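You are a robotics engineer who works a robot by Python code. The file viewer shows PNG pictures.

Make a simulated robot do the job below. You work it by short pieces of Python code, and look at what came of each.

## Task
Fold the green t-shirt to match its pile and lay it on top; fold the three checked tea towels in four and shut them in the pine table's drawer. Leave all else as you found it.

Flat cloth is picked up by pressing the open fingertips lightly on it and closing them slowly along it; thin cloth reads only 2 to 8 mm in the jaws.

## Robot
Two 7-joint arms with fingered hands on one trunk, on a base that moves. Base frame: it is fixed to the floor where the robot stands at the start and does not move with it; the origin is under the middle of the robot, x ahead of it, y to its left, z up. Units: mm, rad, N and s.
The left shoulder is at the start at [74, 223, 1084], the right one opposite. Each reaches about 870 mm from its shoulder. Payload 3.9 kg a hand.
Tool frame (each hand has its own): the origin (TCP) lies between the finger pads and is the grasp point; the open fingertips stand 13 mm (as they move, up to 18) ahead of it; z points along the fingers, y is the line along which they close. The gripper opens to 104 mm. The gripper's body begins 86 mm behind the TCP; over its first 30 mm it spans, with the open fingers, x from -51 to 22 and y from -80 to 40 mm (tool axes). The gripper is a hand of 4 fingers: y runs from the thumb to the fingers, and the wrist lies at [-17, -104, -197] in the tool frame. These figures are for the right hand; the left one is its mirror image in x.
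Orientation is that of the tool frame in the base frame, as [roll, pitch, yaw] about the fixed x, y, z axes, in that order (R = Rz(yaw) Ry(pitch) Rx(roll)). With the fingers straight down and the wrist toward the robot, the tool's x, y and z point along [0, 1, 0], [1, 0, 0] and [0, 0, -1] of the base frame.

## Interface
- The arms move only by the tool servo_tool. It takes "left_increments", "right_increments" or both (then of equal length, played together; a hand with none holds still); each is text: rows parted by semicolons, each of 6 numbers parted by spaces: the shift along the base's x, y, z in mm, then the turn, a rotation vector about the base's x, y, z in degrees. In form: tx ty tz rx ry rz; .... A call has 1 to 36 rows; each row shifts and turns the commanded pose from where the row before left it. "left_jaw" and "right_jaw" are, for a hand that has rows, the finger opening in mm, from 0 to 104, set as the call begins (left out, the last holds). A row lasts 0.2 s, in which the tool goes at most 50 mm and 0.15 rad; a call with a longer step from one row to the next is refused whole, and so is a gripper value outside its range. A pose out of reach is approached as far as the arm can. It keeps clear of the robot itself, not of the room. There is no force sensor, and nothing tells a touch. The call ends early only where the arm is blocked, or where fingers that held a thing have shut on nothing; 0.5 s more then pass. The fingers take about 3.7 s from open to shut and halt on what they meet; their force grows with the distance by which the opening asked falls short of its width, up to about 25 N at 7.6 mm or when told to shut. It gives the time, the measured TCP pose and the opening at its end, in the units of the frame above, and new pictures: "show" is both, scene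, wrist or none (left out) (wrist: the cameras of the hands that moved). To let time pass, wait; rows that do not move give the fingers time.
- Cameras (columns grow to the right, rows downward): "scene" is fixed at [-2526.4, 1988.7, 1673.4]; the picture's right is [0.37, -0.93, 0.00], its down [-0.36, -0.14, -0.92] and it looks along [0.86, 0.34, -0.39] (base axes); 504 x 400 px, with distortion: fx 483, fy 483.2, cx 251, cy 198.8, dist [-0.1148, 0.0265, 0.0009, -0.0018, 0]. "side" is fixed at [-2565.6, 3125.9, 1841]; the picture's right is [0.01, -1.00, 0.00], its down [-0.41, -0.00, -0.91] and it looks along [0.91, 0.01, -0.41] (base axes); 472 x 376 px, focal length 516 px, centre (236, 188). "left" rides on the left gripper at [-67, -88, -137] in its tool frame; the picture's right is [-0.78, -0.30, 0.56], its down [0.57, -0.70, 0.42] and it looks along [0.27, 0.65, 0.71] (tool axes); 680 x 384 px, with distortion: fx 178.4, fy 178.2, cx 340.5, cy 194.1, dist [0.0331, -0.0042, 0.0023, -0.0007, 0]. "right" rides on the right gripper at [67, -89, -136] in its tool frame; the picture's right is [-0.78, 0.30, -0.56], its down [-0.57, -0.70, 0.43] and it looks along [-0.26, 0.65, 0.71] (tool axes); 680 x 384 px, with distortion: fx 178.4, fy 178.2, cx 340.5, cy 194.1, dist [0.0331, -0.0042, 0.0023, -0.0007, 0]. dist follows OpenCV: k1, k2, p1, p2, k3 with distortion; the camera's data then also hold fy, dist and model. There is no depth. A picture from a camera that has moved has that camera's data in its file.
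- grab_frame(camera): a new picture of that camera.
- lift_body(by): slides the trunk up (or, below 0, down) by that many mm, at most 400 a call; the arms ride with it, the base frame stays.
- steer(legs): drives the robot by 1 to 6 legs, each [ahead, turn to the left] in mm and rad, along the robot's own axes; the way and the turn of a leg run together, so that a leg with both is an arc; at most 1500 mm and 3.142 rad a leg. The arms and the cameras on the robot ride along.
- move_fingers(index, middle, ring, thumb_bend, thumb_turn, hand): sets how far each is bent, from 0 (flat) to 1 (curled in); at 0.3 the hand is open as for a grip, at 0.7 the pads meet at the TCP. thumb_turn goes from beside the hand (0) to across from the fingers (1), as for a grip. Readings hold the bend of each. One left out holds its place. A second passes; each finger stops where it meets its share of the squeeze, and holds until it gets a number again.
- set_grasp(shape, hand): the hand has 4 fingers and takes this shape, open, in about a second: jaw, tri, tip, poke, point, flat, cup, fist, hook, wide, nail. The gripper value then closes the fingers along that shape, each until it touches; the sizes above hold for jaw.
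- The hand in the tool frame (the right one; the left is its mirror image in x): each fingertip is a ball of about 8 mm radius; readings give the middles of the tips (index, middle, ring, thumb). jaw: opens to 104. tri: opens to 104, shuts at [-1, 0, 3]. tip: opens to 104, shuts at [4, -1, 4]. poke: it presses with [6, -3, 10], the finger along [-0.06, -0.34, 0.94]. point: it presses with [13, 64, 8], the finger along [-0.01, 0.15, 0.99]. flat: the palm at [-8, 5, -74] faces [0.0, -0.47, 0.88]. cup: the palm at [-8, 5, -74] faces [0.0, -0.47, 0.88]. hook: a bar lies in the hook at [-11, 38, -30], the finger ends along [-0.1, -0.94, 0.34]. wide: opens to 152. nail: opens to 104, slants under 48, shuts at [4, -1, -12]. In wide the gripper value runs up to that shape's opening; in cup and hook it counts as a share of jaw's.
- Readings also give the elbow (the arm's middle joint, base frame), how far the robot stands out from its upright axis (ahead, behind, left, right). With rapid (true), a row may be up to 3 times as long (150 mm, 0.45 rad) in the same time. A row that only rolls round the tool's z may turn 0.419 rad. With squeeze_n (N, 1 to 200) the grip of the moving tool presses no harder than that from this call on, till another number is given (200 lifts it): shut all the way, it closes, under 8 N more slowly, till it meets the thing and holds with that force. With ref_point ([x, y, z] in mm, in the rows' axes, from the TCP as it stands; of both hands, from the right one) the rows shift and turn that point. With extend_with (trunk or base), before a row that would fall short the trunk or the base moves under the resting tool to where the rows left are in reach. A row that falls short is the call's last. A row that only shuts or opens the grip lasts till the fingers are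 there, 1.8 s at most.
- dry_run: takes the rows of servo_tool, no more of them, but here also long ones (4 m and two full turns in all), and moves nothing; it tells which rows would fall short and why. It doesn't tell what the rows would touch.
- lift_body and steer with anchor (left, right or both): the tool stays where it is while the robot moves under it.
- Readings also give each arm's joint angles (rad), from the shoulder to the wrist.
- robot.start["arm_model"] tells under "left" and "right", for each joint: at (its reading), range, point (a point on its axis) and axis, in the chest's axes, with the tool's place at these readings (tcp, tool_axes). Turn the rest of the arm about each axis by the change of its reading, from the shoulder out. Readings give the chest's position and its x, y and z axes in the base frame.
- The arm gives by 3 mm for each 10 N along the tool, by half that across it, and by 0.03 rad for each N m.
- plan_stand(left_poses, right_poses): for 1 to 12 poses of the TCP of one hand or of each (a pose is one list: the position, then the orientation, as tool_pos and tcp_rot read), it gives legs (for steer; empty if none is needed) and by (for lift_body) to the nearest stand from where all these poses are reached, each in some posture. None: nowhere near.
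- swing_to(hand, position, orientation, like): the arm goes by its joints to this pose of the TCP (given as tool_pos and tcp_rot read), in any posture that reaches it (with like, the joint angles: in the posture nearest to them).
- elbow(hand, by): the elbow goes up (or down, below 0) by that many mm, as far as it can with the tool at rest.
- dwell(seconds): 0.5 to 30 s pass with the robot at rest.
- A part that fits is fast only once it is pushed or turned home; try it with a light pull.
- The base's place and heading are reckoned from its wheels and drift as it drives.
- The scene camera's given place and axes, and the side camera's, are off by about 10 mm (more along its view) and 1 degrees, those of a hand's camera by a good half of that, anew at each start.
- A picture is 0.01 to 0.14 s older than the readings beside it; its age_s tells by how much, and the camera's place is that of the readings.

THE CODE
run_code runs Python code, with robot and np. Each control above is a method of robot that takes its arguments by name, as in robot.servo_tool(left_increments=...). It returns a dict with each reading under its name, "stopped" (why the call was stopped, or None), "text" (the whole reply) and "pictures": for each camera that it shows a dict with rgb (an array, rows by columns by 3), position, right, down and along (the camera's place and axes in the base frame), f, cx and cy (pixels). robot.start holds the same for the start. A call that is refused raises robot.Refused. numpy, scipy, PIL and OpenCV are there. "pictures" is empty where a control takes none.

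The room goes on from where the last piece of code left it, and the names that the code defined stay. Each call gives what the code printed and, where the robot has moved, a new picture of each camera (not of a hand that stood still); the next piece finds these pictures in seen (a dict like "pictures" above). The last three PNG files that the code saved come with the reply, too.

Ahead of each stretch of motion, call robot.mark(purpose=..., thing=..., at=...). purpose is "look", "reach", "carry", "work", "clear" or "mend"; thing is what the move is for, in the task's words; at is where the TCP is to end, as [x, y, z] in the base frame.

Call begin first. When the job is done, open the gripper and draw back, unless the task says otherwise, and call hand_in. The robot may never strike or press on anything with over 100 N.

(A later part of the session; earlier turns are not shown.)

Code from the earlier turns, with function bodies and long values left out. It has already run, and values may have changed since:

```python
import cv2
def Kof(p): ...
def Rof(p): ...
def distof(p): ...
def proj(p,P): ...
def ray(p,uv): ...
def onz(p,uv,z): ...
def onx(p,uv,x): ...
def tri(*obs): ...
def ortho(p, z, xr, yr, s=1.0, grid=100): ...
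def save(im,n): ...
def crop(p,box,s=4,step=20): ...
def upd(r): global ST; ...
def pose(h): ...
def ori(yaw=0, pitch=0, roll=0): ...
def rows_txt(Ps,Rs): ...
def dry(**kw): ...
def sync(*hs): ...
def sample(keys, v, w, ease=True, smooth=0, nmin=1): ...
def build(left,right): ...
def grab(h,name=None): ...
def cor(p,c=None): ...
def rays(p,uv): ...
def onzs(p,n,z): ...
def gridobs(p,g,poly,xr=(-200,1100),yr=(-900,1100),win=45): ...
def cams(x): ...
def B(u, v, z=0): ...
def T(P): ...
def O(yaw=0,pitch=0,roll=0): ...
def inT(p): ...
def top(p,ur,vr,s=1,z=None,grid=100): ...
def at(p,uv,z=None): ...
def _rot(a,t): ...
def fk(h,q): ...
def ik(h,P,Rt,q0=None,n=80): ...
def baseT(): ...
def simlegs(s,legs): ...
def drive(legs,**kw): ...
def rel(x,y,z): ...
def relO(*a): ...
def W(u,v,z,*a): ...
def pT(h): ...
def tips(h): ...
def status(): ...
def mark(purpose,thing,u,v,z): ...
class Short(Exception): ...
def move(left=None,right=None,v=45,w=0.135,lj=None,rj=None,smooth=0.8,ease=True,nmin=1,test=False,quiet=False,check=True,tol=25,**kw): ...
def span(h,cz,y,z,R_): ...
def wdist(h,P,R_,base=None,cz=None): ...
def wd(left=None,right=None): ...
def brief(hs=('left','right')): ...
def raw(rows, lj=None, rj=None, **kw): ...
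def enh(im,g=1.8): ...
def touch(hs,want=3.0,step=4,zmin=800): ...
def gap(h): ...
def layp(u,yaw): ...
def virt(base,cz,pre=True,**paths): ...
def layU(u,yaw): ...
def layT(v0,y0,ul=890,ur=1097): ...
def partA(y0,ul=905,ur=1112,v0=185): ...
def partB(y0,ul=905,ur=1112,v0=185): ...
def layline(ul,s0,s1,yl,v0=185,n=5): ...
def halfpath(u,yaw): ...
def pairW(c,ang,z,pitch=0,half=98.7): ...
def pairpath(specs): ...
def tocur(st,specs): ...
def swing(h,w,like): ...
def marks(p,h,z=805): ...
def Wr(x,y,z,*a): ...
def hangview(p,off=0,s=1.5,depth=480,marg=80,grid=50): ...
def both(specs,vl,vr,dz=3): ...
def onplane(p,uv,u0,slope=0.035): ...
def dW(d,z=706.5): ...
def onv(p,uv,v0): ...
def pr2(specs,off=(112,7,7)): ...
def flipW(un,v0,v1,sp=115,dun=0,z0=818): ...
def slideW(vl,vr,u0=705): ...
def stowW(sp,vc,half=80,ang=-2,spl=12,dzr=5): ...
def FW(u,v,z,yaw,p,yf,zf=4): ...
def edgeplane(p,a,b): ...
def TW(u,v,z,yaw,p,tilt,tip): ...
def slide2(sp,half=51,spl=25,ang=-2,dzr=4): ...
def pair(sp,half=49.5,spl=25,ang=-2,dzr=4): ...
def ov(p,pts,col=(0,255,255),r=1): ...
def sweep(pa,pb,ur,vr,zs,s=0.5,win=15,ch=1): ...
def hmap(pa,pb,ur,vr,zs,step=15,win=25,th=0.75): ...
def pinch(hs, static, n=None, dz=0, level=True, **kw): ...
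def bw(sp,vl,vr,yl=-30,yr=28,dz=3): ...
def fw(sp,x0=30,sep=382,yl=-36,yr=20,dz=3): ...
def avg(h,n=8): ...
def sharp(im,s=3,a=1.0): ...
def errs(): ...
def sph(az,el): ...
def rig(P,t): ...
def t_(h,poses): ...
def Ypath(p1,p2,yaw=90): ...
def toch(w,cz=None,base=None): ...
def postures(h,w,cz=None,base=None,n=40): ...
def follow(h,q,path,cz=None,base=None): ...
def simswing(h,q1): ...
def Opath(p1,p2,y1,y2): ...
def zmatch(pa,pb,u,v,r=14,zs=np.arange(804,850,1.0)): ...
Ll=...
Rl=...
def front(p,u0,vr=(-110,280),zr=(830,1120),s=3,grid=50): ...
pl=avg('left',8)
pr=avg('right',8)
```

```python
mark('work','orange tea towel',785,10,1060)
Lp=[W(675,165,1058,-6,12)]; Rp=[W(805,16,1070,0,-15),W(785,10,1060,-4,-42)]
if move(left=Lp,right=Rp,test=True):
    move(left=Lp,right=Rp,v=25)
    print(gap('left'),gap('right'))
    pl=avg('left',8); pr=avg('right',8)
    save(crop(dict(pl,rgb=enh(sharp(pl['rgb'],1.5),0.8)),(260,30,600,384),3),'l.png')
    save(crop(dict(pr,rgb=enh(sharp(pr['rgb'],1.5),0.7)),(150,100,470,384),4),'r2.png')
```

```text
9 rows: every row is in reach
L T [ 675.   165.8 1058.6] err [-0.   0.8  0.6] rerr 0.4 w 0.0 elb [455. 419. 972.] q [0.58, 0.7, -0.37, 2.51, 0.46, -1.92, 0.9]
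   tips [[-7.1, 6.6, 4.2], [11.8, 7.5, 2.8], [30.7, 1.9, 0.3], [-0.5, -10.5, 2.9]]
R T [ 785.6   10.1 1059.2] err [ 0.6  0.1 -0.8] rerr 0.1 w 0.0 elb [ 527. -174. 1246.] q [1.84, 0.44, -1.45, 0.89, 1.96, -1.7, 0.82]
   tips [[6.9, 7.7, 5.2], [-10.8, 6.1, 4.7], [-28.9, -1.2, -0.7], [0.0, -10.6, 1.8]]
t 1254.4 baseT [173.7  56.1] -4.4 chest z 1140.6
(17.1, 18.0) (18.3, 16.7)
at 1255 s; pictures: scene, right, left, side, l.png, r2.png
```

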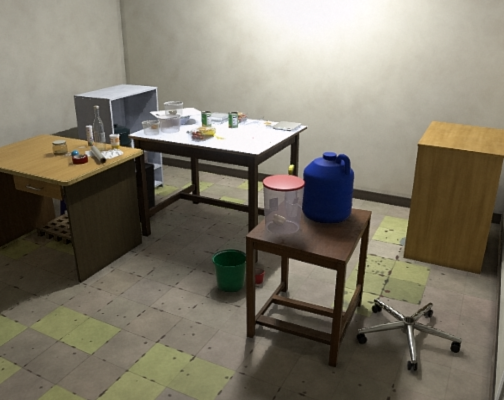

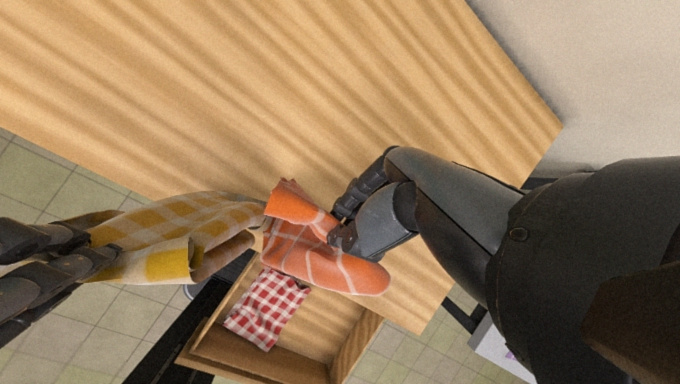

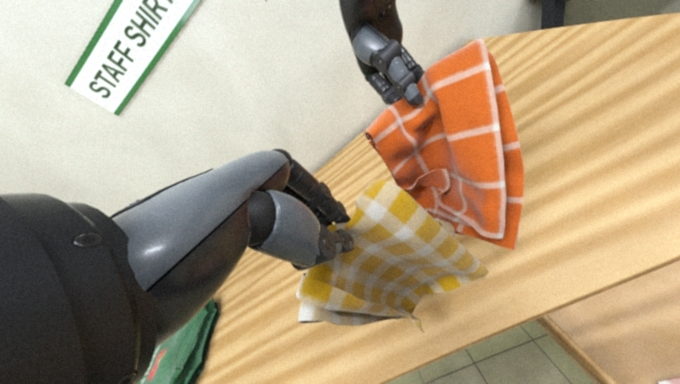

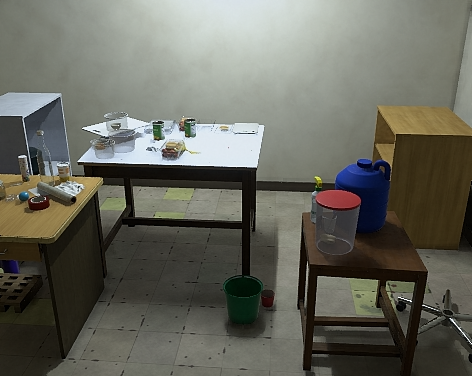

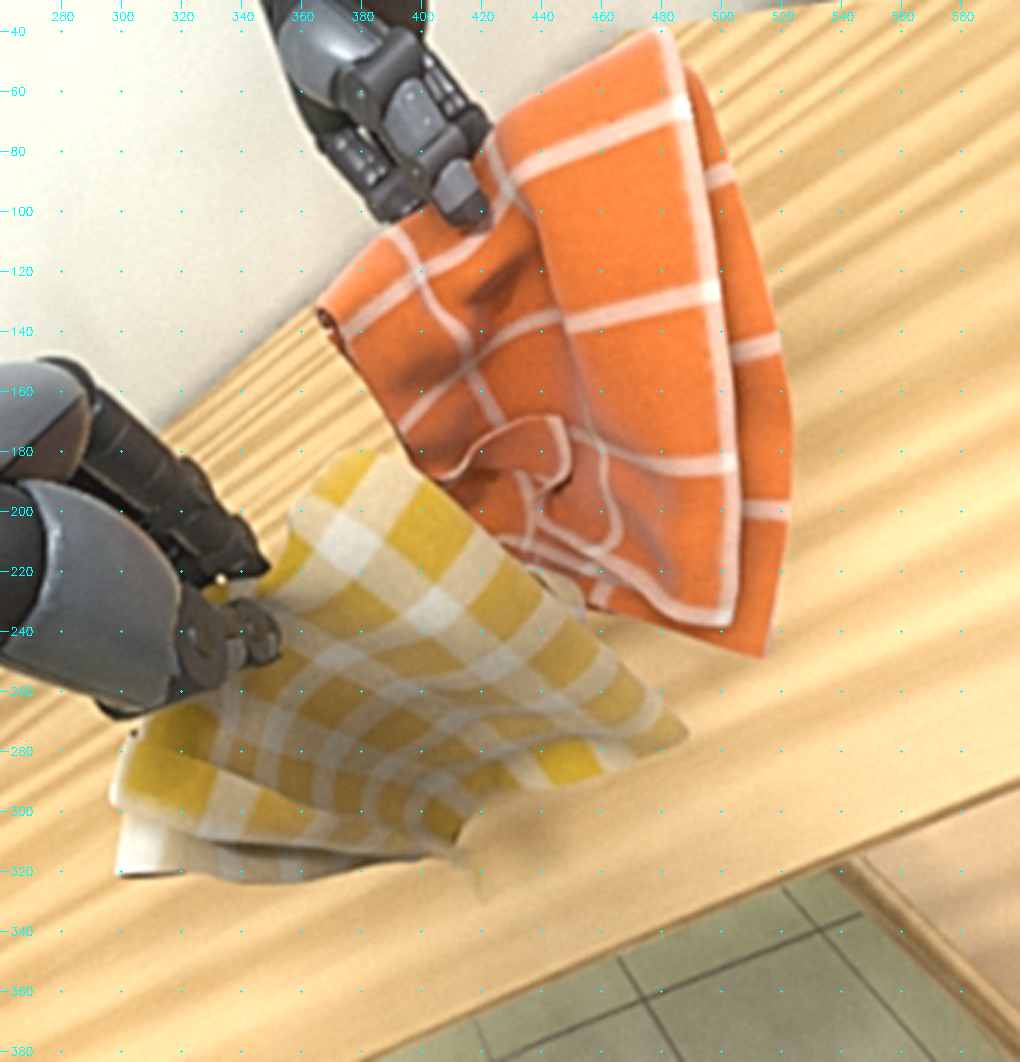

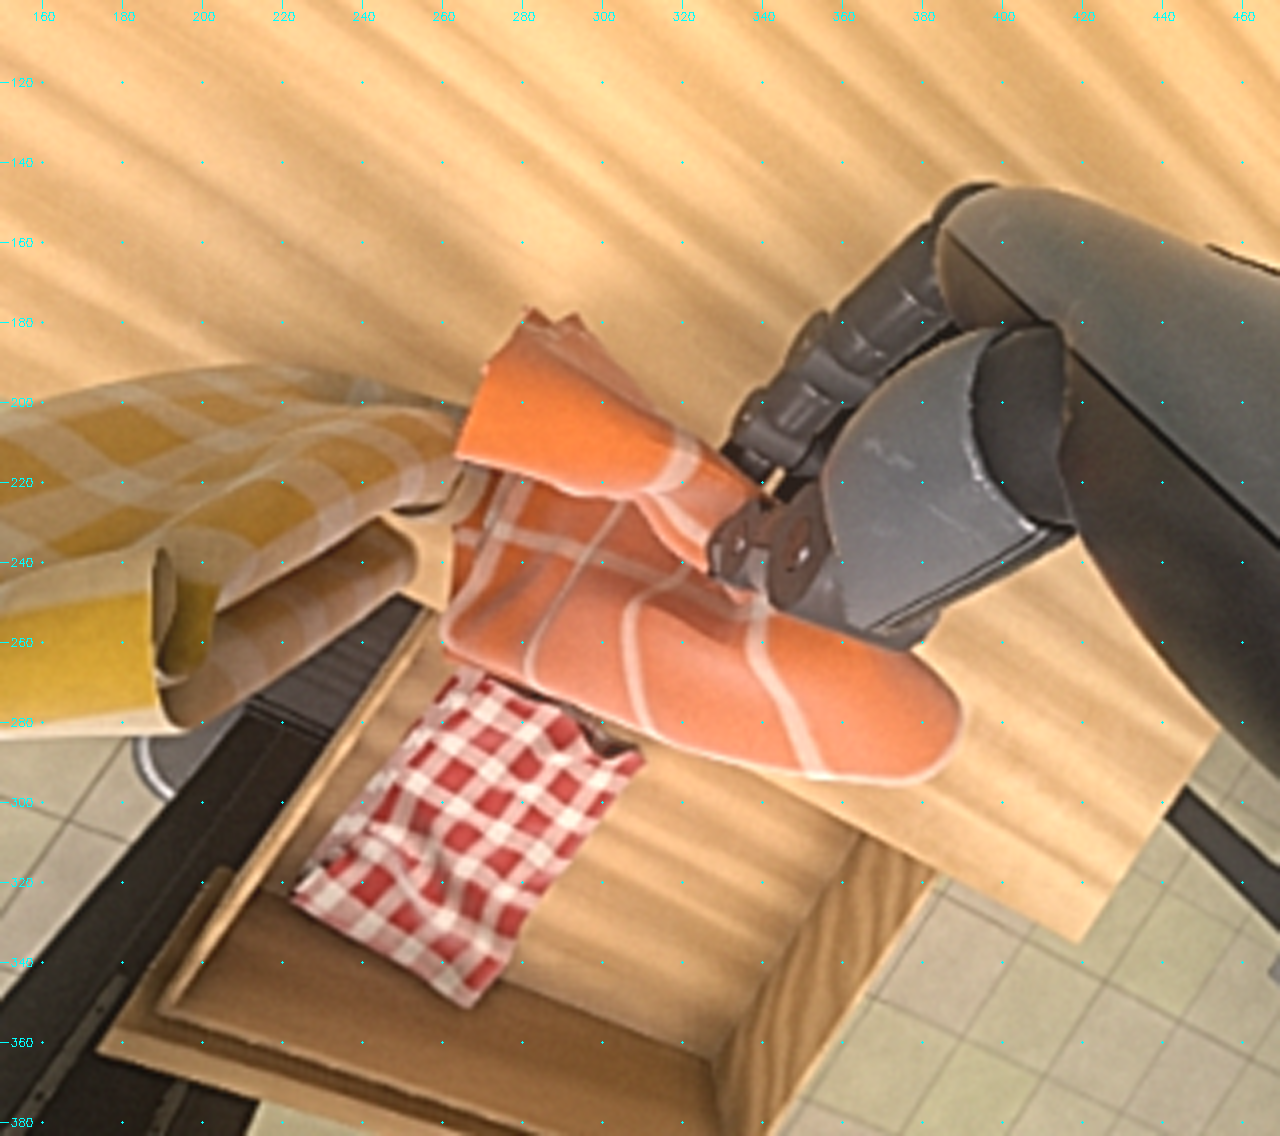

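```python
mark('work','orange tea towel',785,10,1060)
sh=[(-55,0,25),(55,0,-45),(-55,0,45),(55,0,-45),(-25,0,20),(0,0,0),(0,0,0)]
r=raw({'left':[tuple(0.5*np.array(s)) for s in sh],'right':sh},rapid=True)
upd(robot.dwell(seconds=1.0)); status()
print(gap('left'),gap('right'))
pl=avg('left',8); pr=avg('right',4)
save(crop(dict(pl,rgb=enh(sharp(pl['rgb'],1.5),0.8)),(280,20,560,350),3.3),'l.png')
```

```text
L T [ 667.8  165.  1062.6] err [5.3 0.  4.6] rerr 0.3 w 0.0 elb [455. 384. 948.] q [0.56, 0.55, -0.35, 2.51, 0.35, -2.01, 0.79]
   tips [[-7.1, 6.6, 4.2], [11.8, 7.5, 2.8], [30.7, 1.9, 0.3], [-0.5, -10.5, 2.9]]
R T [ 730.3    9.9 1084.2] err [-29.7  -0.1  24.2] rerr 0.2 w 0.0 elb [ 510. -231. 1274.] q [1.88, 0.67, -1.44, 1.3, 2.03, -1.68, 1.01]
   tips [[6.9, 7.7, 5.2], [-10.8, 6.1, 4.7], [-28.9, -1.2, -0.7], [-1.0, -10.7, 1.8]]
t 1256.5 baseT [173.7  56.1] -4.4 chest z 1140.4
(17.1, 18.0) (18.4, 16.8)
at 1257 s; pictures: scene, right, left, side, l.png
```

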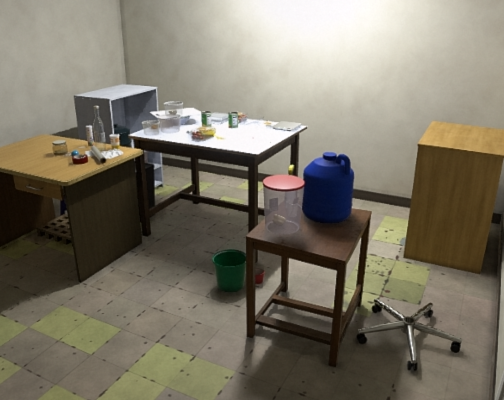

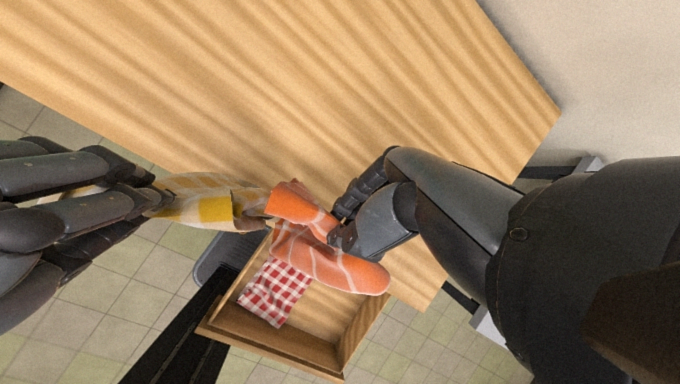

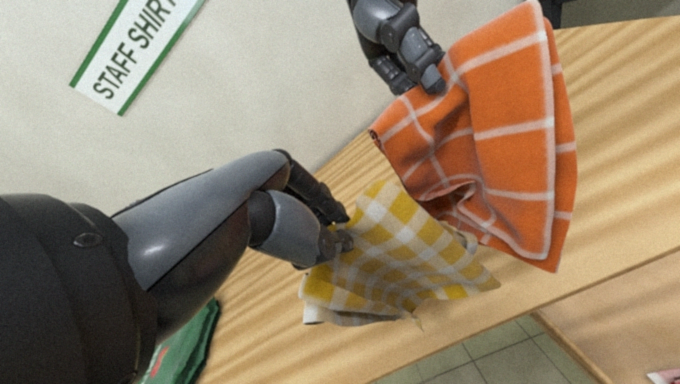

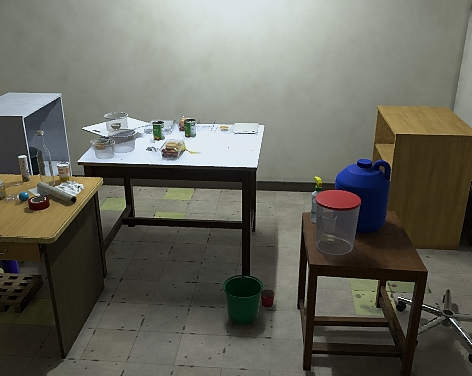

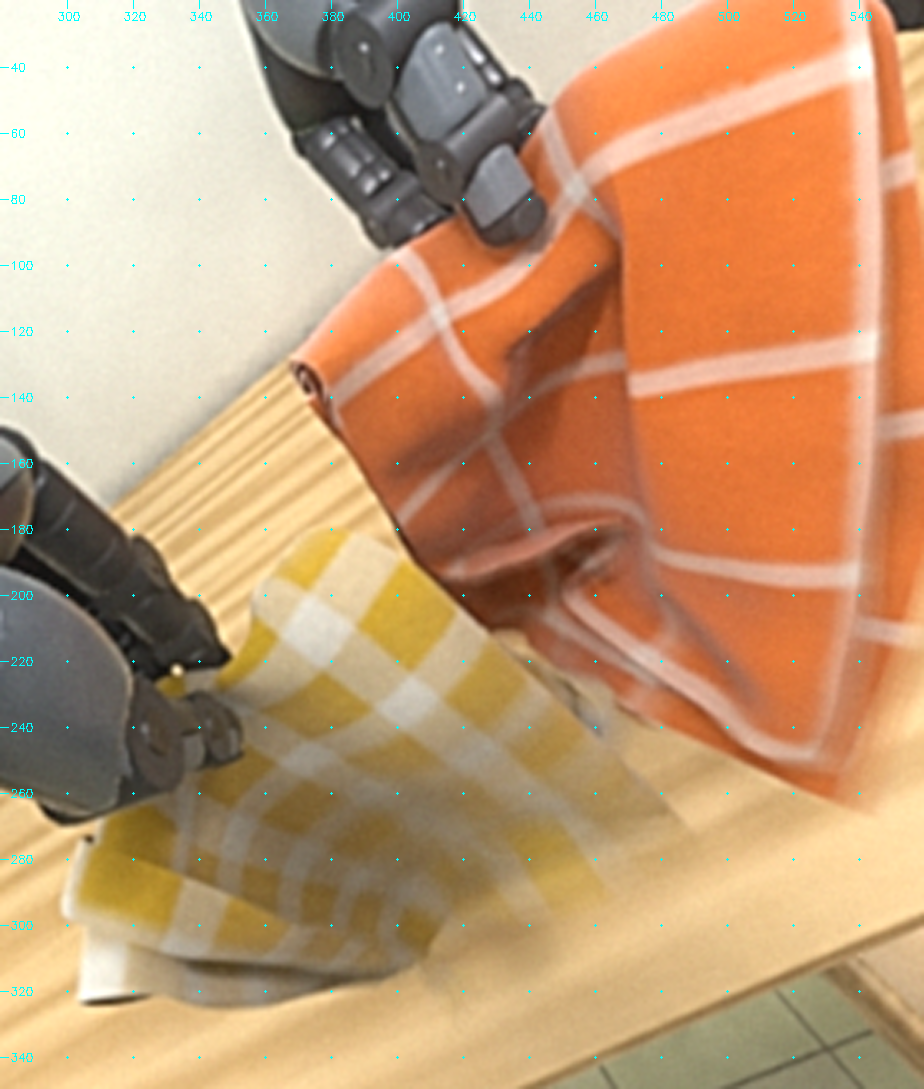

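```python
print([s for s in r['text'].split('\n') if 'short' in s])
sync()
sh=[(55,0,-45),(-45,0,40),(50,0,-45),(0,0,0),(0,0,20),(0,0,0)]
r=raw({'left':[(15,0,-4),(10,0,0),(0,0,0),(0,0,0),(0,0,0),(0,0,0)],'right':sh},rapid=True)
print([s for s in r['text'].split('\n') if 'short' in s])
upd(robot.dwell(seconds=1.5)); status()
print(gap('left'),gap('right'))
pl=avg('left',3); pr=avg('right',3)
save(crop(dict(pl,rgb=enh(sharp(pl['rgb'],1.5),0.8)),(280,20,560,350),3.3),'l.png')
```

```text
['left hand out of reach, approached as far as the arm can: row 1 (row 1: joint 4, 6 at its end (1 is at the shoulder); short by 22.0 mm and 0.0 rad)']
[]
L T [ 693.1  165.3 1058.2] err [ 0.3  0.3 -0.4] rerr 0.0 w 0.0 elb [458. 384. 950.] q [0.58, 0.55, -0.34, 2.43, 0.35, -1.95, 0.77]
   tips [[-7.1, 6.6, 4.2], [11.8, 7.5, 2.8], [30.7, 1.9, 0.3], [-0.5, -10.5, 2.9]]
R T [ 791.9   10.3 1053.7] err [ 1.7  0.4 -0.5] rerr 0.2 w 0.0 elb [ 528. -165. 1241.] q [1.83, 0.41, -1.46, 0.83, 1.95, -1.7, 0.79]
   tips [[6.9, 7.7, 5.2], [-10.8, 6.1, 4.7], [-28.9, -1.2, -0.7], [-1.0, -10.7, 1.8]]
t 1263.2 baseT [173.7  56.1] -4.4 chest z 1140.5
(17.1, 18.0) (18.4, 16.8)
at 1263 s; pictures: scene, right, left, side, l.png
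```

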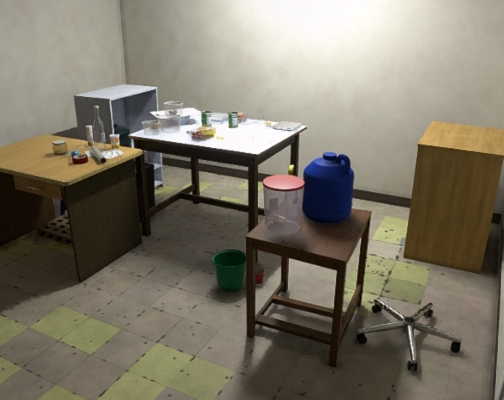

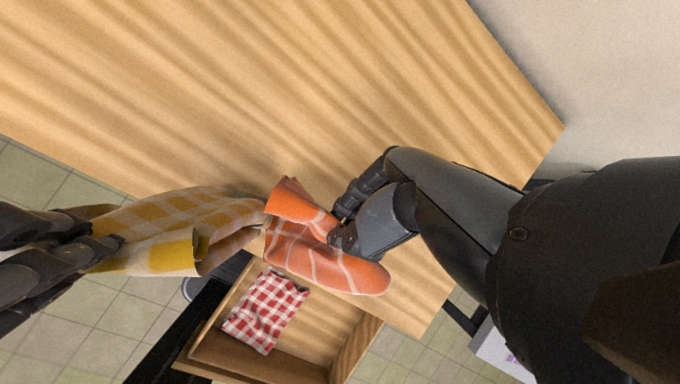

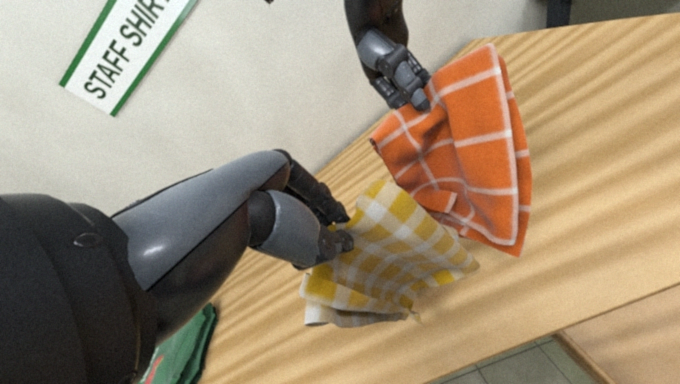

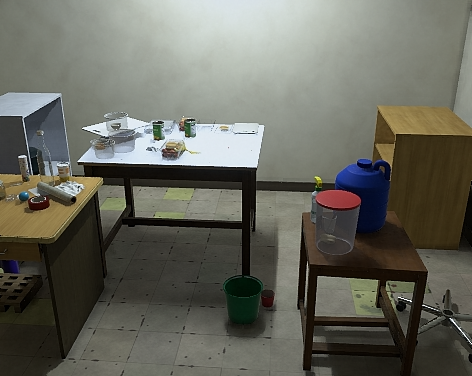

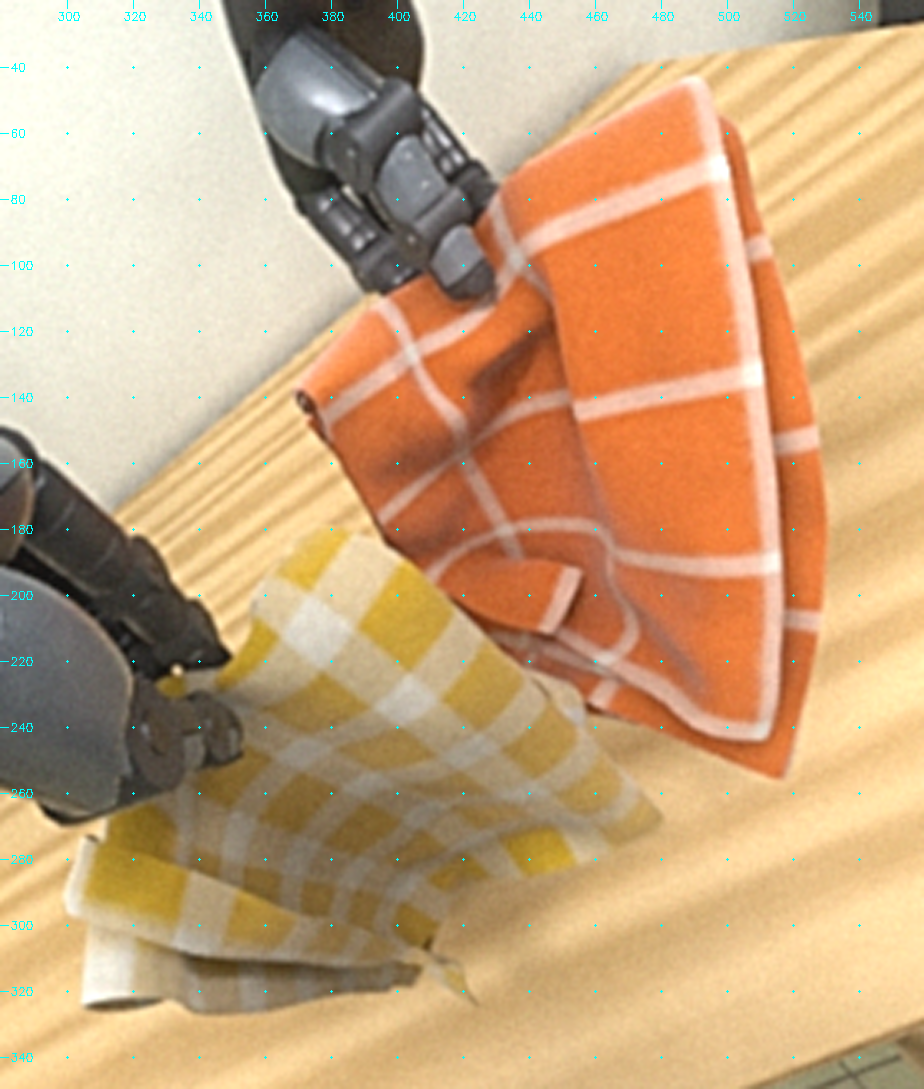

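```python
mark('work','orange tea towel',800,25,1045)
Lp=[W(730,125,1135,-6,12)]; Rp=[W(800,-30,1135,-2,-22)]
if move(left=Lp,right=Rp,test=True):
    move(left=Lp,right=Rp,v=30,quiet=True)
    sh=[(0,0,0),(-15,60,-95),(0,-12,12),(0,0,0),(0,0,0)]
    r=raw({'left':sh,'right':sh},rapid=True)
    print([s for s in r['text'].split('\n') if 'short' in s])
    upd(robot.dwell(seconds=1.5)); status()
    print(gap('left'),gap('right'))
    pl=avg('left',3); pr=avg('right',3)
    save(crop(dict(pl,rgb=enh(sharp(pl['rgb'],1.5),0.8)),(280,20,560,350),3.3),'l.png')
```

```text
4 rows: every row is in reach
[]
L T [ 714.9  172.7 1051.8] err [-0.1 -0.3 -0.2] rerr 0.3 w 0.0 elb [455. 405. 961.] q [0.57, 0.64, -0.34, 2.38, 0.41, -1.84, 0.79]
   tips [[-7.1, 6.6, 4.2], [11.8, 7.5, 2.8], [30.7, 1.9, 0.3], [-0.5, -10.5, 2.9]]
R T [ 786.    18.7 1052.1] err [1.  0.7 0.1] rerr 0.2 w 0.0 elb [ 507. -241. 1275.] q [1.89, 0.7, -1.54, 1.45, 1.75, -1.36, 1.08]
   tips [[6.9, 7.7, 5.2], [-10.8, 6.1, 4.7], [-28.9, -1.2, -0.7], [0.5, -10.8, 1.0]]
t 1268.7 baseT [173.7  56.1] -4.4 chest z 1140.3
(17.1, 18.0) (18.5, 16.9)
at 1269 s; pictures: scene, right, left, side, l.png
```

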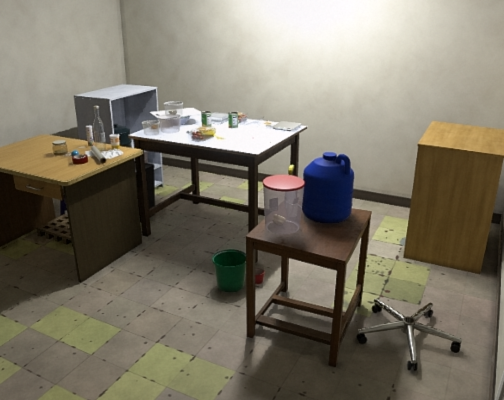

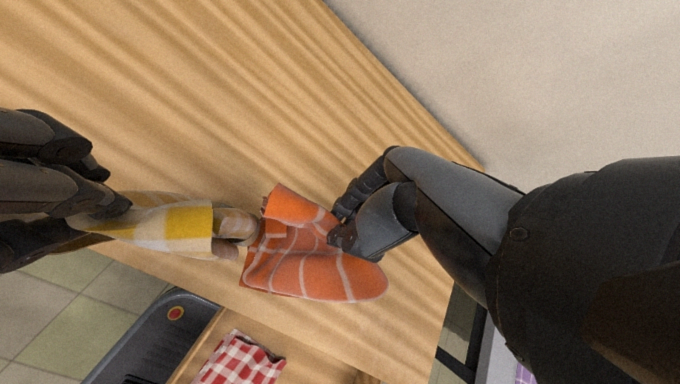

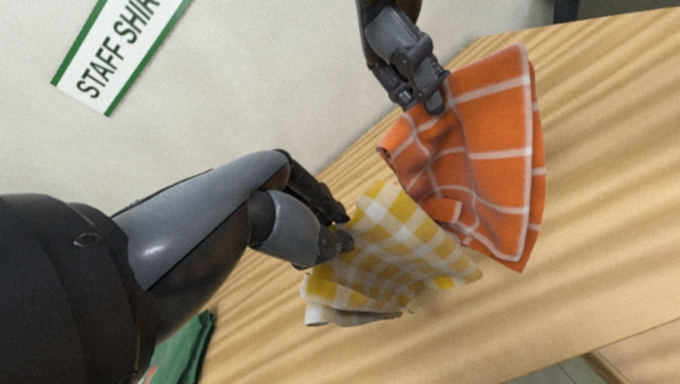

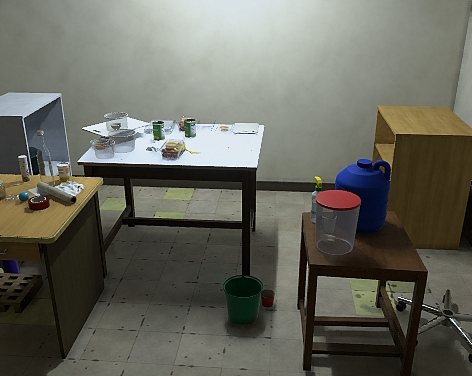

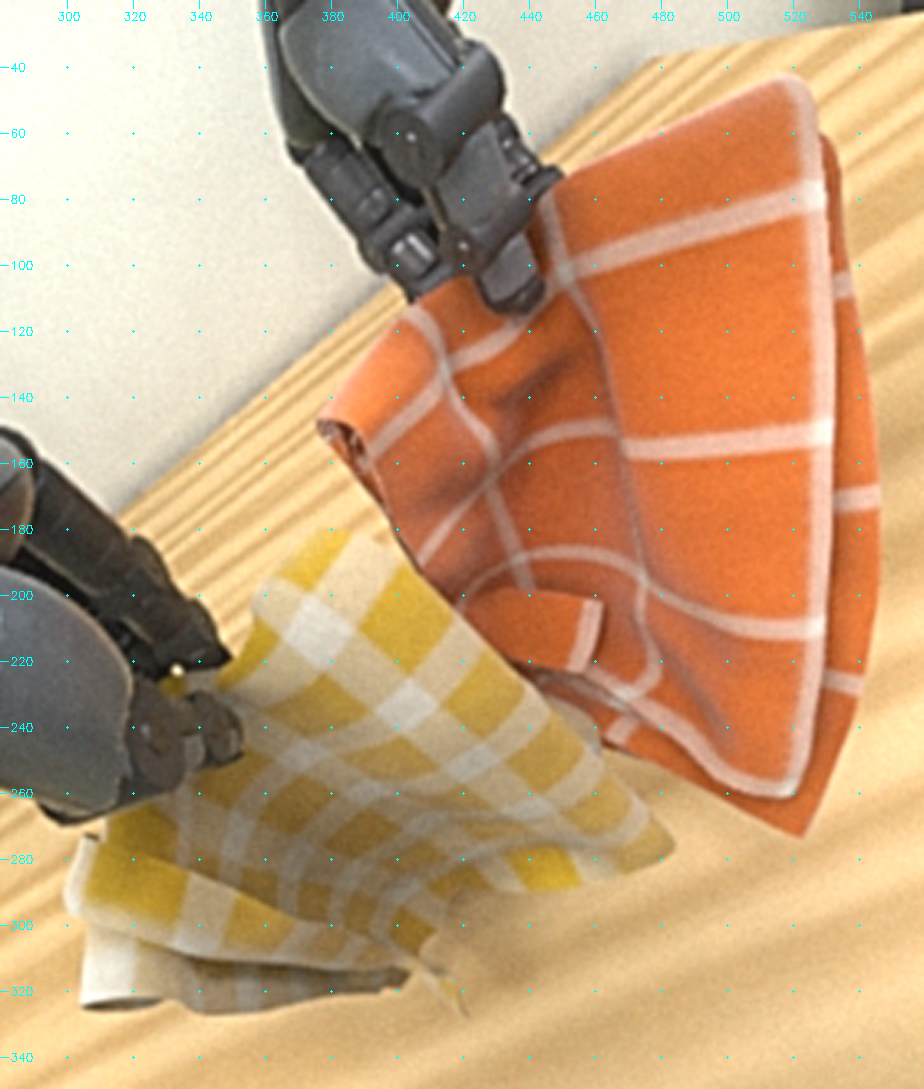

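```python
sync()
mark('mend','orange tea towel',895,-44,828)
Lp=[W(690,130,1045,-6,10),W(668,88,1022,-4,8),W(668,88,1012,0,8),W(666,88,1008,5,8),W(664,86,1008,10,8)]
Rp=[W(748,-15,1045,0,-18),W(715,-50,1020,2,-14),W(735,-48,972,2,-14),W(785,-46,912,0,-12),W(838,-45,866,0,-10)]
if move(left=Lp+[Lp[-1]],right=Rp+[W(895,-44,828,0,-8)],test=True):
    move(left=Lp[:2],right=Rp[:2],v=25,quiet=True)
    upd(robot.dwell(seconds=0.5))
    pl=avg('left',3); pr=avg('right',3)
    save(crop(dict(pl,rgb=enh(sharp(pl['rgb'],1.5),0.8)),(280,20,600,384),3),'l.png')
    save(crop(dict(pr,rgb=enh(sharp(pr['rgb'],1.5),0.7)),(100,150,420,384),4),'r.png')
    status()
```

```text
10 rows: every row is in reach
L T [ 668.    87.9 1021.8] err [-0.  -0.1 -0.2] rerr 0.3 w 0.0 elb [481. 358. 960.] q [0.69, 0.51, -0.65, 2.38, 0.28, -2.01, 1.04]
   tips [[-7.1, 6.6, 4.2], [11.8, 7.5, 2.8], [30.7, 1.9, 0.3], [-0.5, -10.5, 2.9]]
R T [ 715.1  -50.5 1019.7] err [ 0.1 -0.5 -0.3] rerr 0.4 w 0.0 elb [ 446. -345. 1279.] q [1.85, 1.12, -1.61, 2.05, 1.54, -1.19, 1.23]
   tips [[6.9, 7.7, 5.2], [-10.8, 6.1, 4.7], [-28.9, -1.2, -0.7], [0.5, -10.8, 1.0]]
t 1271.7 baseT [173.7  56.1] -4.4 chest z 1139.9
at 1272 s; pictures: scene, right, left, side, l.png, r.png
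```

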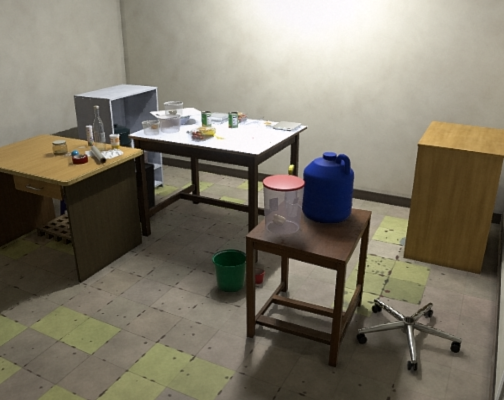

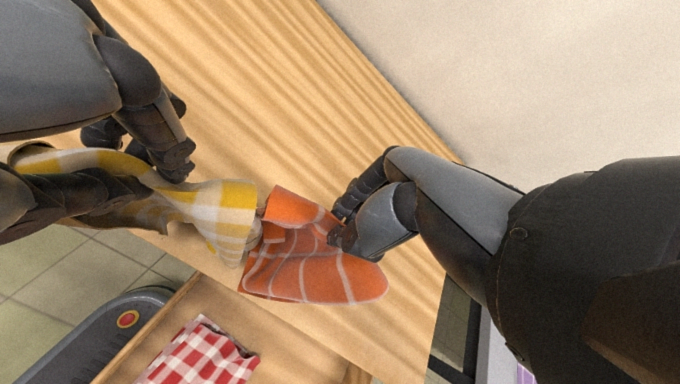

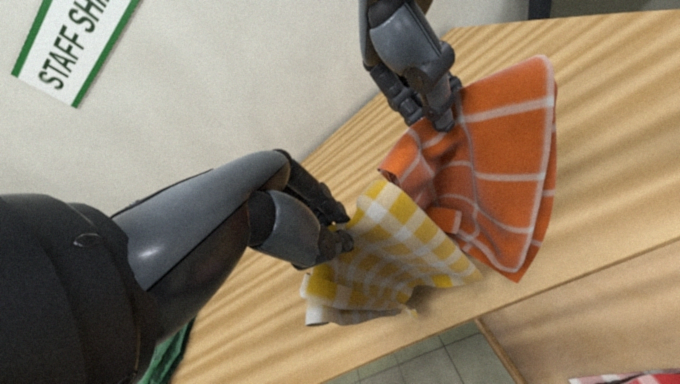

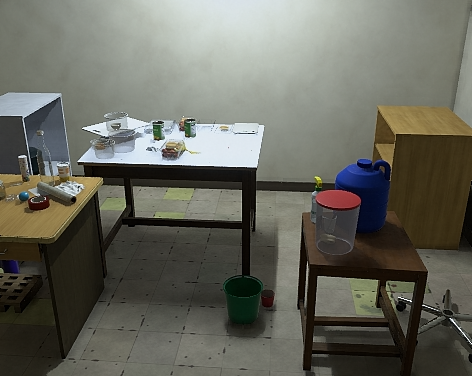

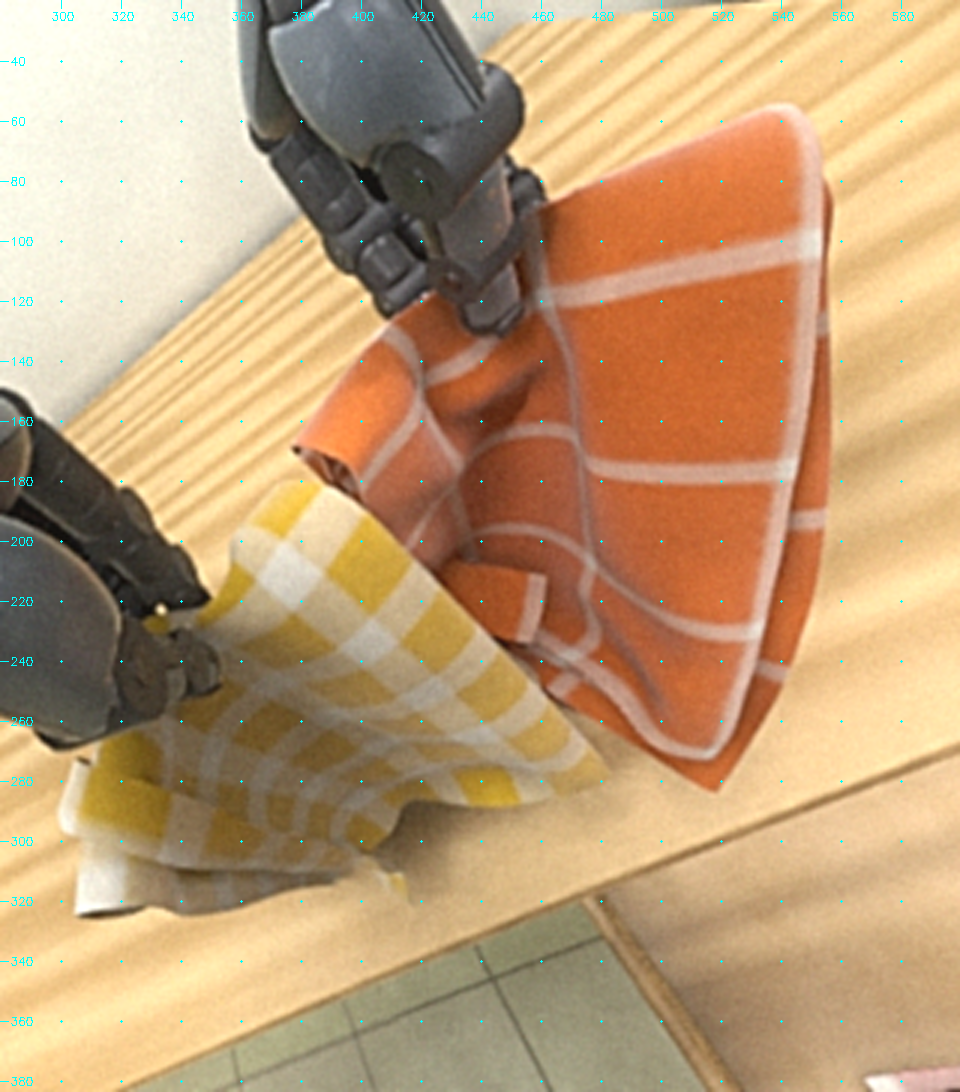

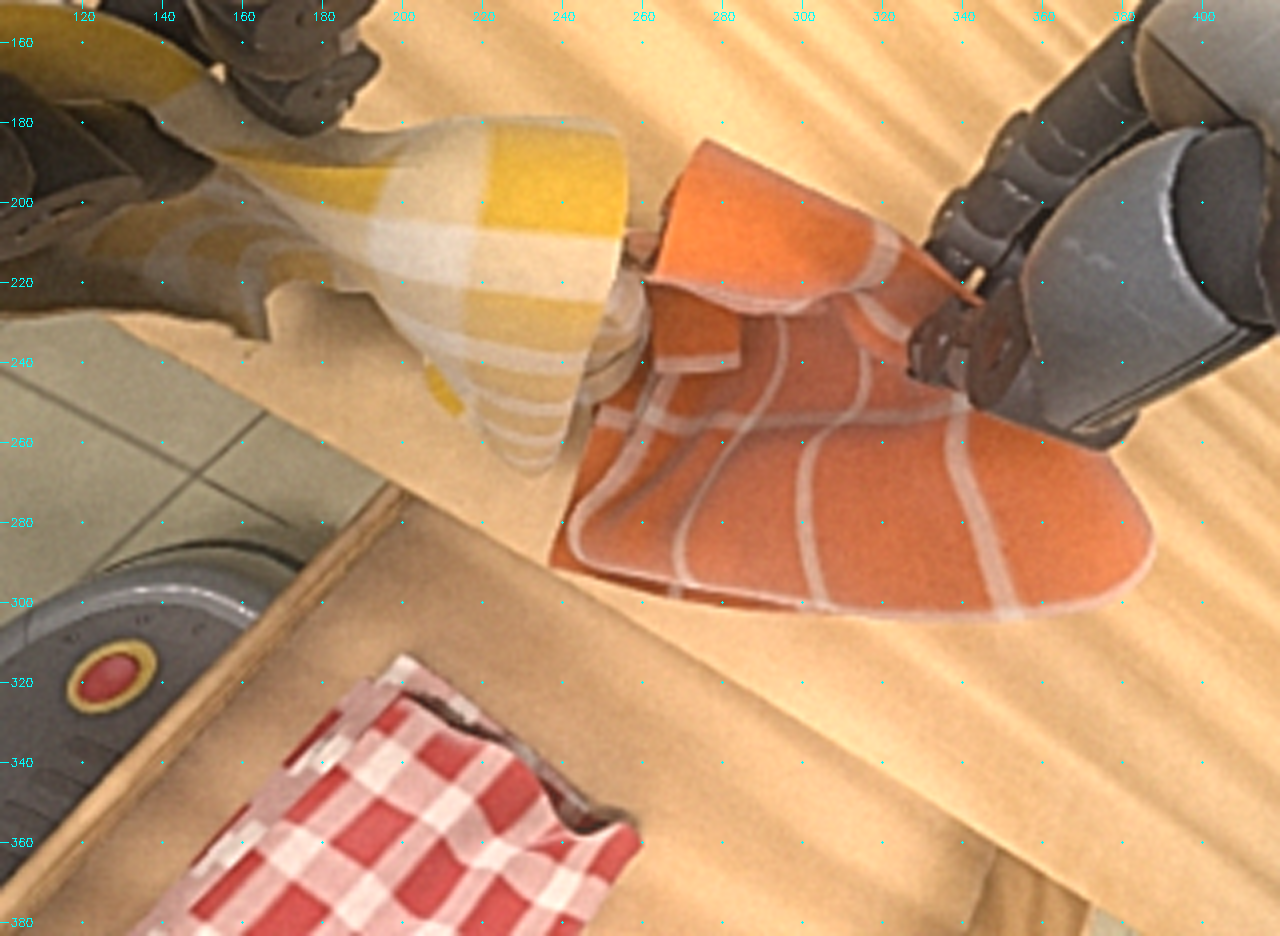

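```python
for n,a,b in [('or bottom R',(518,283),(237,291)),('dogear tip',(461,212),(284,241)),('dogear low',(456,233),(263,242)),('yel bottom R',(482,278),(233,268)),('or top L',(378,169),(260,220)),('or stripe mid bottom',(469,241),(263,253))]:
    X,e=tri((inT(pl),a),(inT(pr),b)); print(n,X.round(),e.round(1))
```

```text
or bottom R [608. -20. 845.] [2.3 2.3]
dogear tip [694. -32. 876.] [2.2 2.2]
dogear low [678.  -8. 866.] [1.6 1.6]
yel bottom R [629.   4. 834.] [2.4 2.4]
or top L [ 677.   17. 1045.] [6. 6.]
or stripe mid bottom [666. -17. 853.] [3.9 3.9]
at 1272 s; pictures: none, as the robot has not moved
```

```python
mark('mend','orange tea towel',885,-30,830)
Lp=[W(668,92,1005,0,8),W(670,98,998,4,8),W(674,104,995,8,8),W(678,108,995,12,8)]
Rp=[W(725,-45,975,0,-12),W(768,-38,925,0,-12),W(825,-32,876,0,-10),W(885,-30,832,0,-8)]
move(left=Lp,right=Rp,v=22)
print(gap('left'),gap('right'))
pl=avg('left',4); pr=avg('right',4)
save(crop(dict(pl,rgb=enh(sharp(pl['rgb'],1.5),0.8)),(280,20,600,384),3),'l.png')
save(top(pr,(600,960),(-170,130),3,z=815,grid=20),'t2.png')
```

```text
L T [677.6 108.1 996. ] err [-0.4  0.1  1. ] rerr 0.2 w 0.0 elb [ 501.  410. 1027.] q [0.86, 0.78, -0.87, 2.38, 0.44, -2.01, 1.52]
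   tips [[-7.1, 6.6, 4.2], [11.8, 7.5, 2.8], [30.7, 1.9, 0.3], [-0.4, -11.4, 3.5]]
R T [884.  -30.6 832.2] err [-1.  -0.6  0.2] rerr 0.4 w 0.0 elb [ 531. -234. 1155.] q [1.53, 0.55, -1.76, 1.22, 1.29, -0.84, 1.12]
   tips [[6.9, 7.7, 5.2], [-10.8, 6.1, 4.7], [-28.9, -1.2, -0.7], [0.5, -10.8, 1.0]]
t 1275.2 baseT [173.7  56.1] -4.4 chest z 1139.6
(18.0, 18.9) (18.5, 16.9)
at 1275 s; pictures: scene, right, left, side, l.png, t2.png
```

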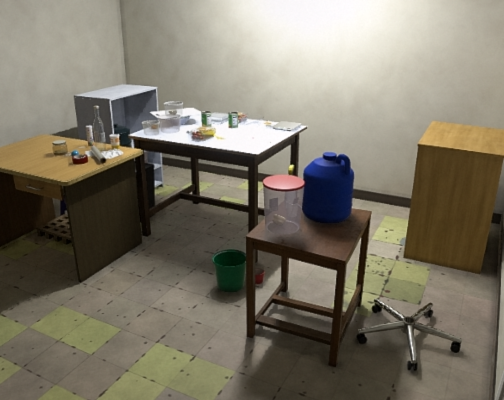

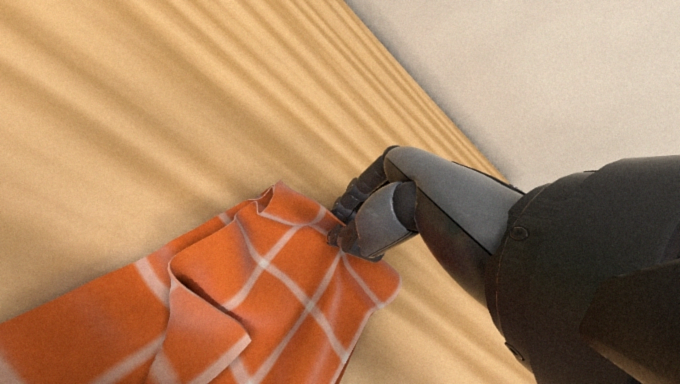

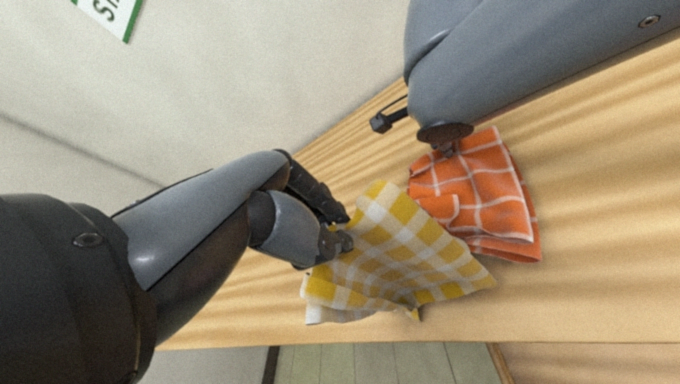

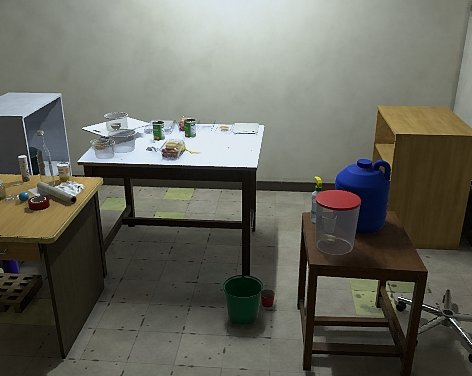

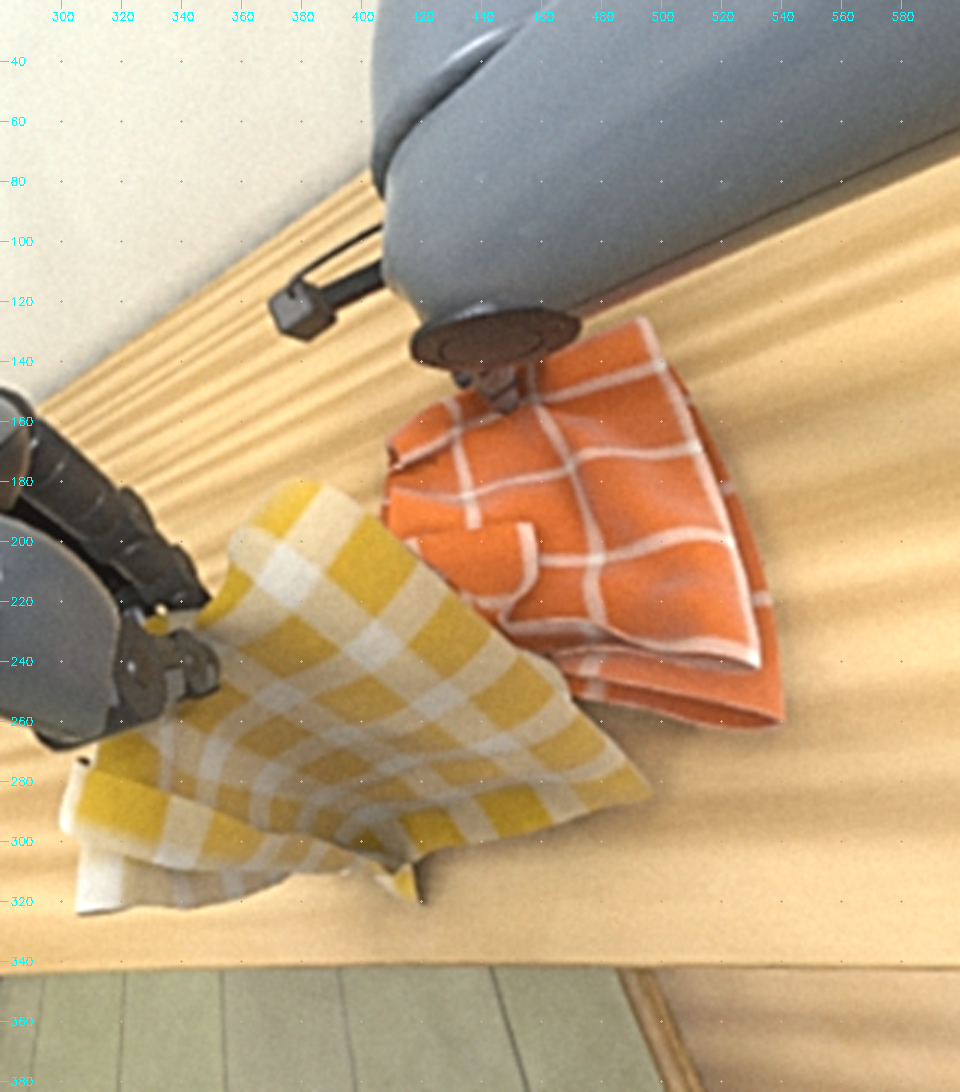

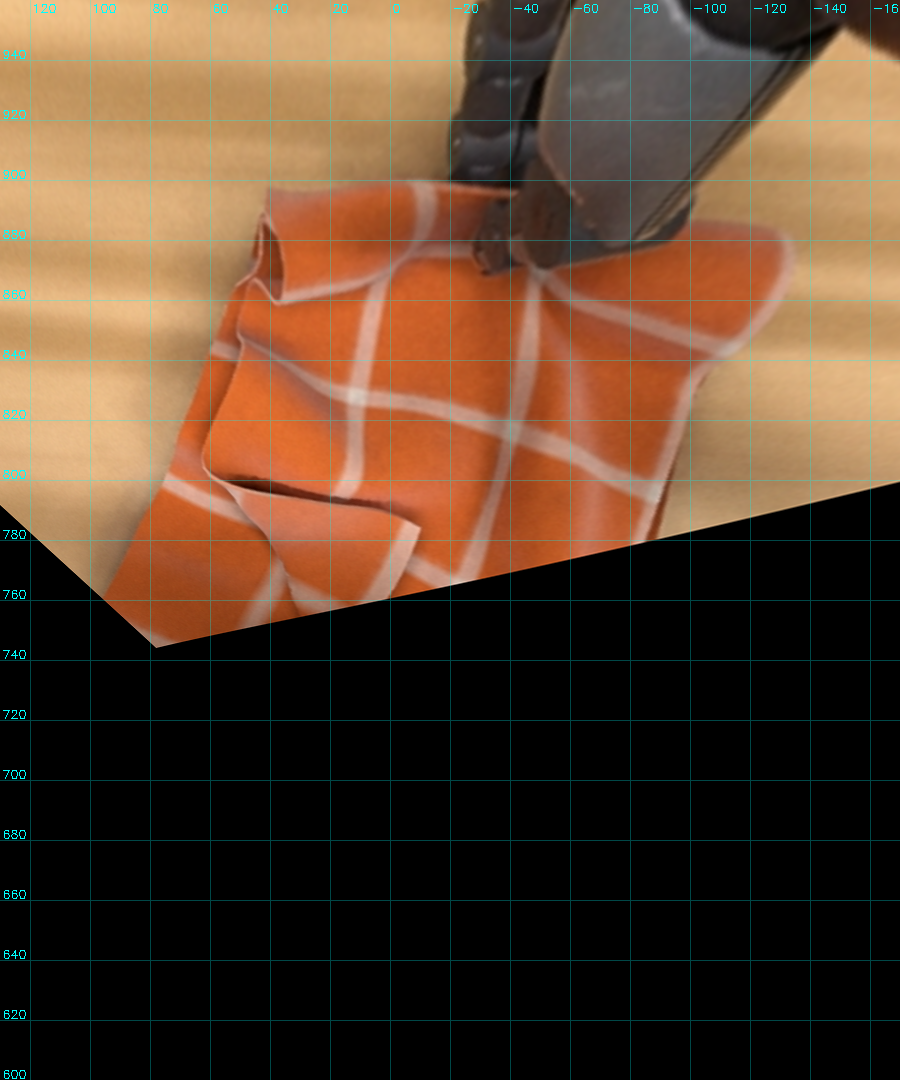

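```python
mark('mend','orange tea towel',800,-50,890)
move(right=[W(888,-31,828,-16,-10)],v=15,quiet=True)
raw({'right':[(1.5,-0.4,0)]*5},rj=30)
move(right=[W(912,-38,830,-16,-2),W(925,-42,850,-14,2),W(880,-50,900,10,8),W(790,-70,900,50,18)],left=[W(678,112,995,14,8),W(674,120,992,20,8),W(665,140,988,30,8),W(650,165,980,45,8)],v=30)
pl=avg('left',4); pr=avg('right',4)
save(top(pl,(580,960),(-170,200),2.8,z=812,grid=20),'t.png')
save(top(pr,(580,960),(-170,200),2.8,z=816,grid=20),'t2.png')
```

```text
L T [649.7 164.1 980.3] err [-0.3 -0.9  0.3] rerr 0.3 w 0.0 elb [ 517.  432. 1200.] q [1.49, 1.1, -1.42, 2.46, 1.1, -2.01, 2.46]
   tips [[-7.1, 6.6, 4.2], [11.8, 7.5, 2.8], [30.5, 3.3, 1.6], [1.3, -10.6, 3.2]]
R T [789.  -70.3 900.5] err [-1.  -0.3  0.5] rerr 0.4 w 31.3 elb [ 441. -378. 1217.] q [1.62, 1.17, -2.03, 1.82, 0.6, 0.09, 1.04]
   tips [[9.5, 23.9, 3.9], [-11.3, 23.3, 3.9], [-30.6, 23.8, 0.2], [-0.1, -24.5, 3.0]]
t 1280.6 baseT [173.7  56.1] -4.4 chest z 1139.8
at 1281 s; pictures: scene, right, left, side, t.png, t2.png
```

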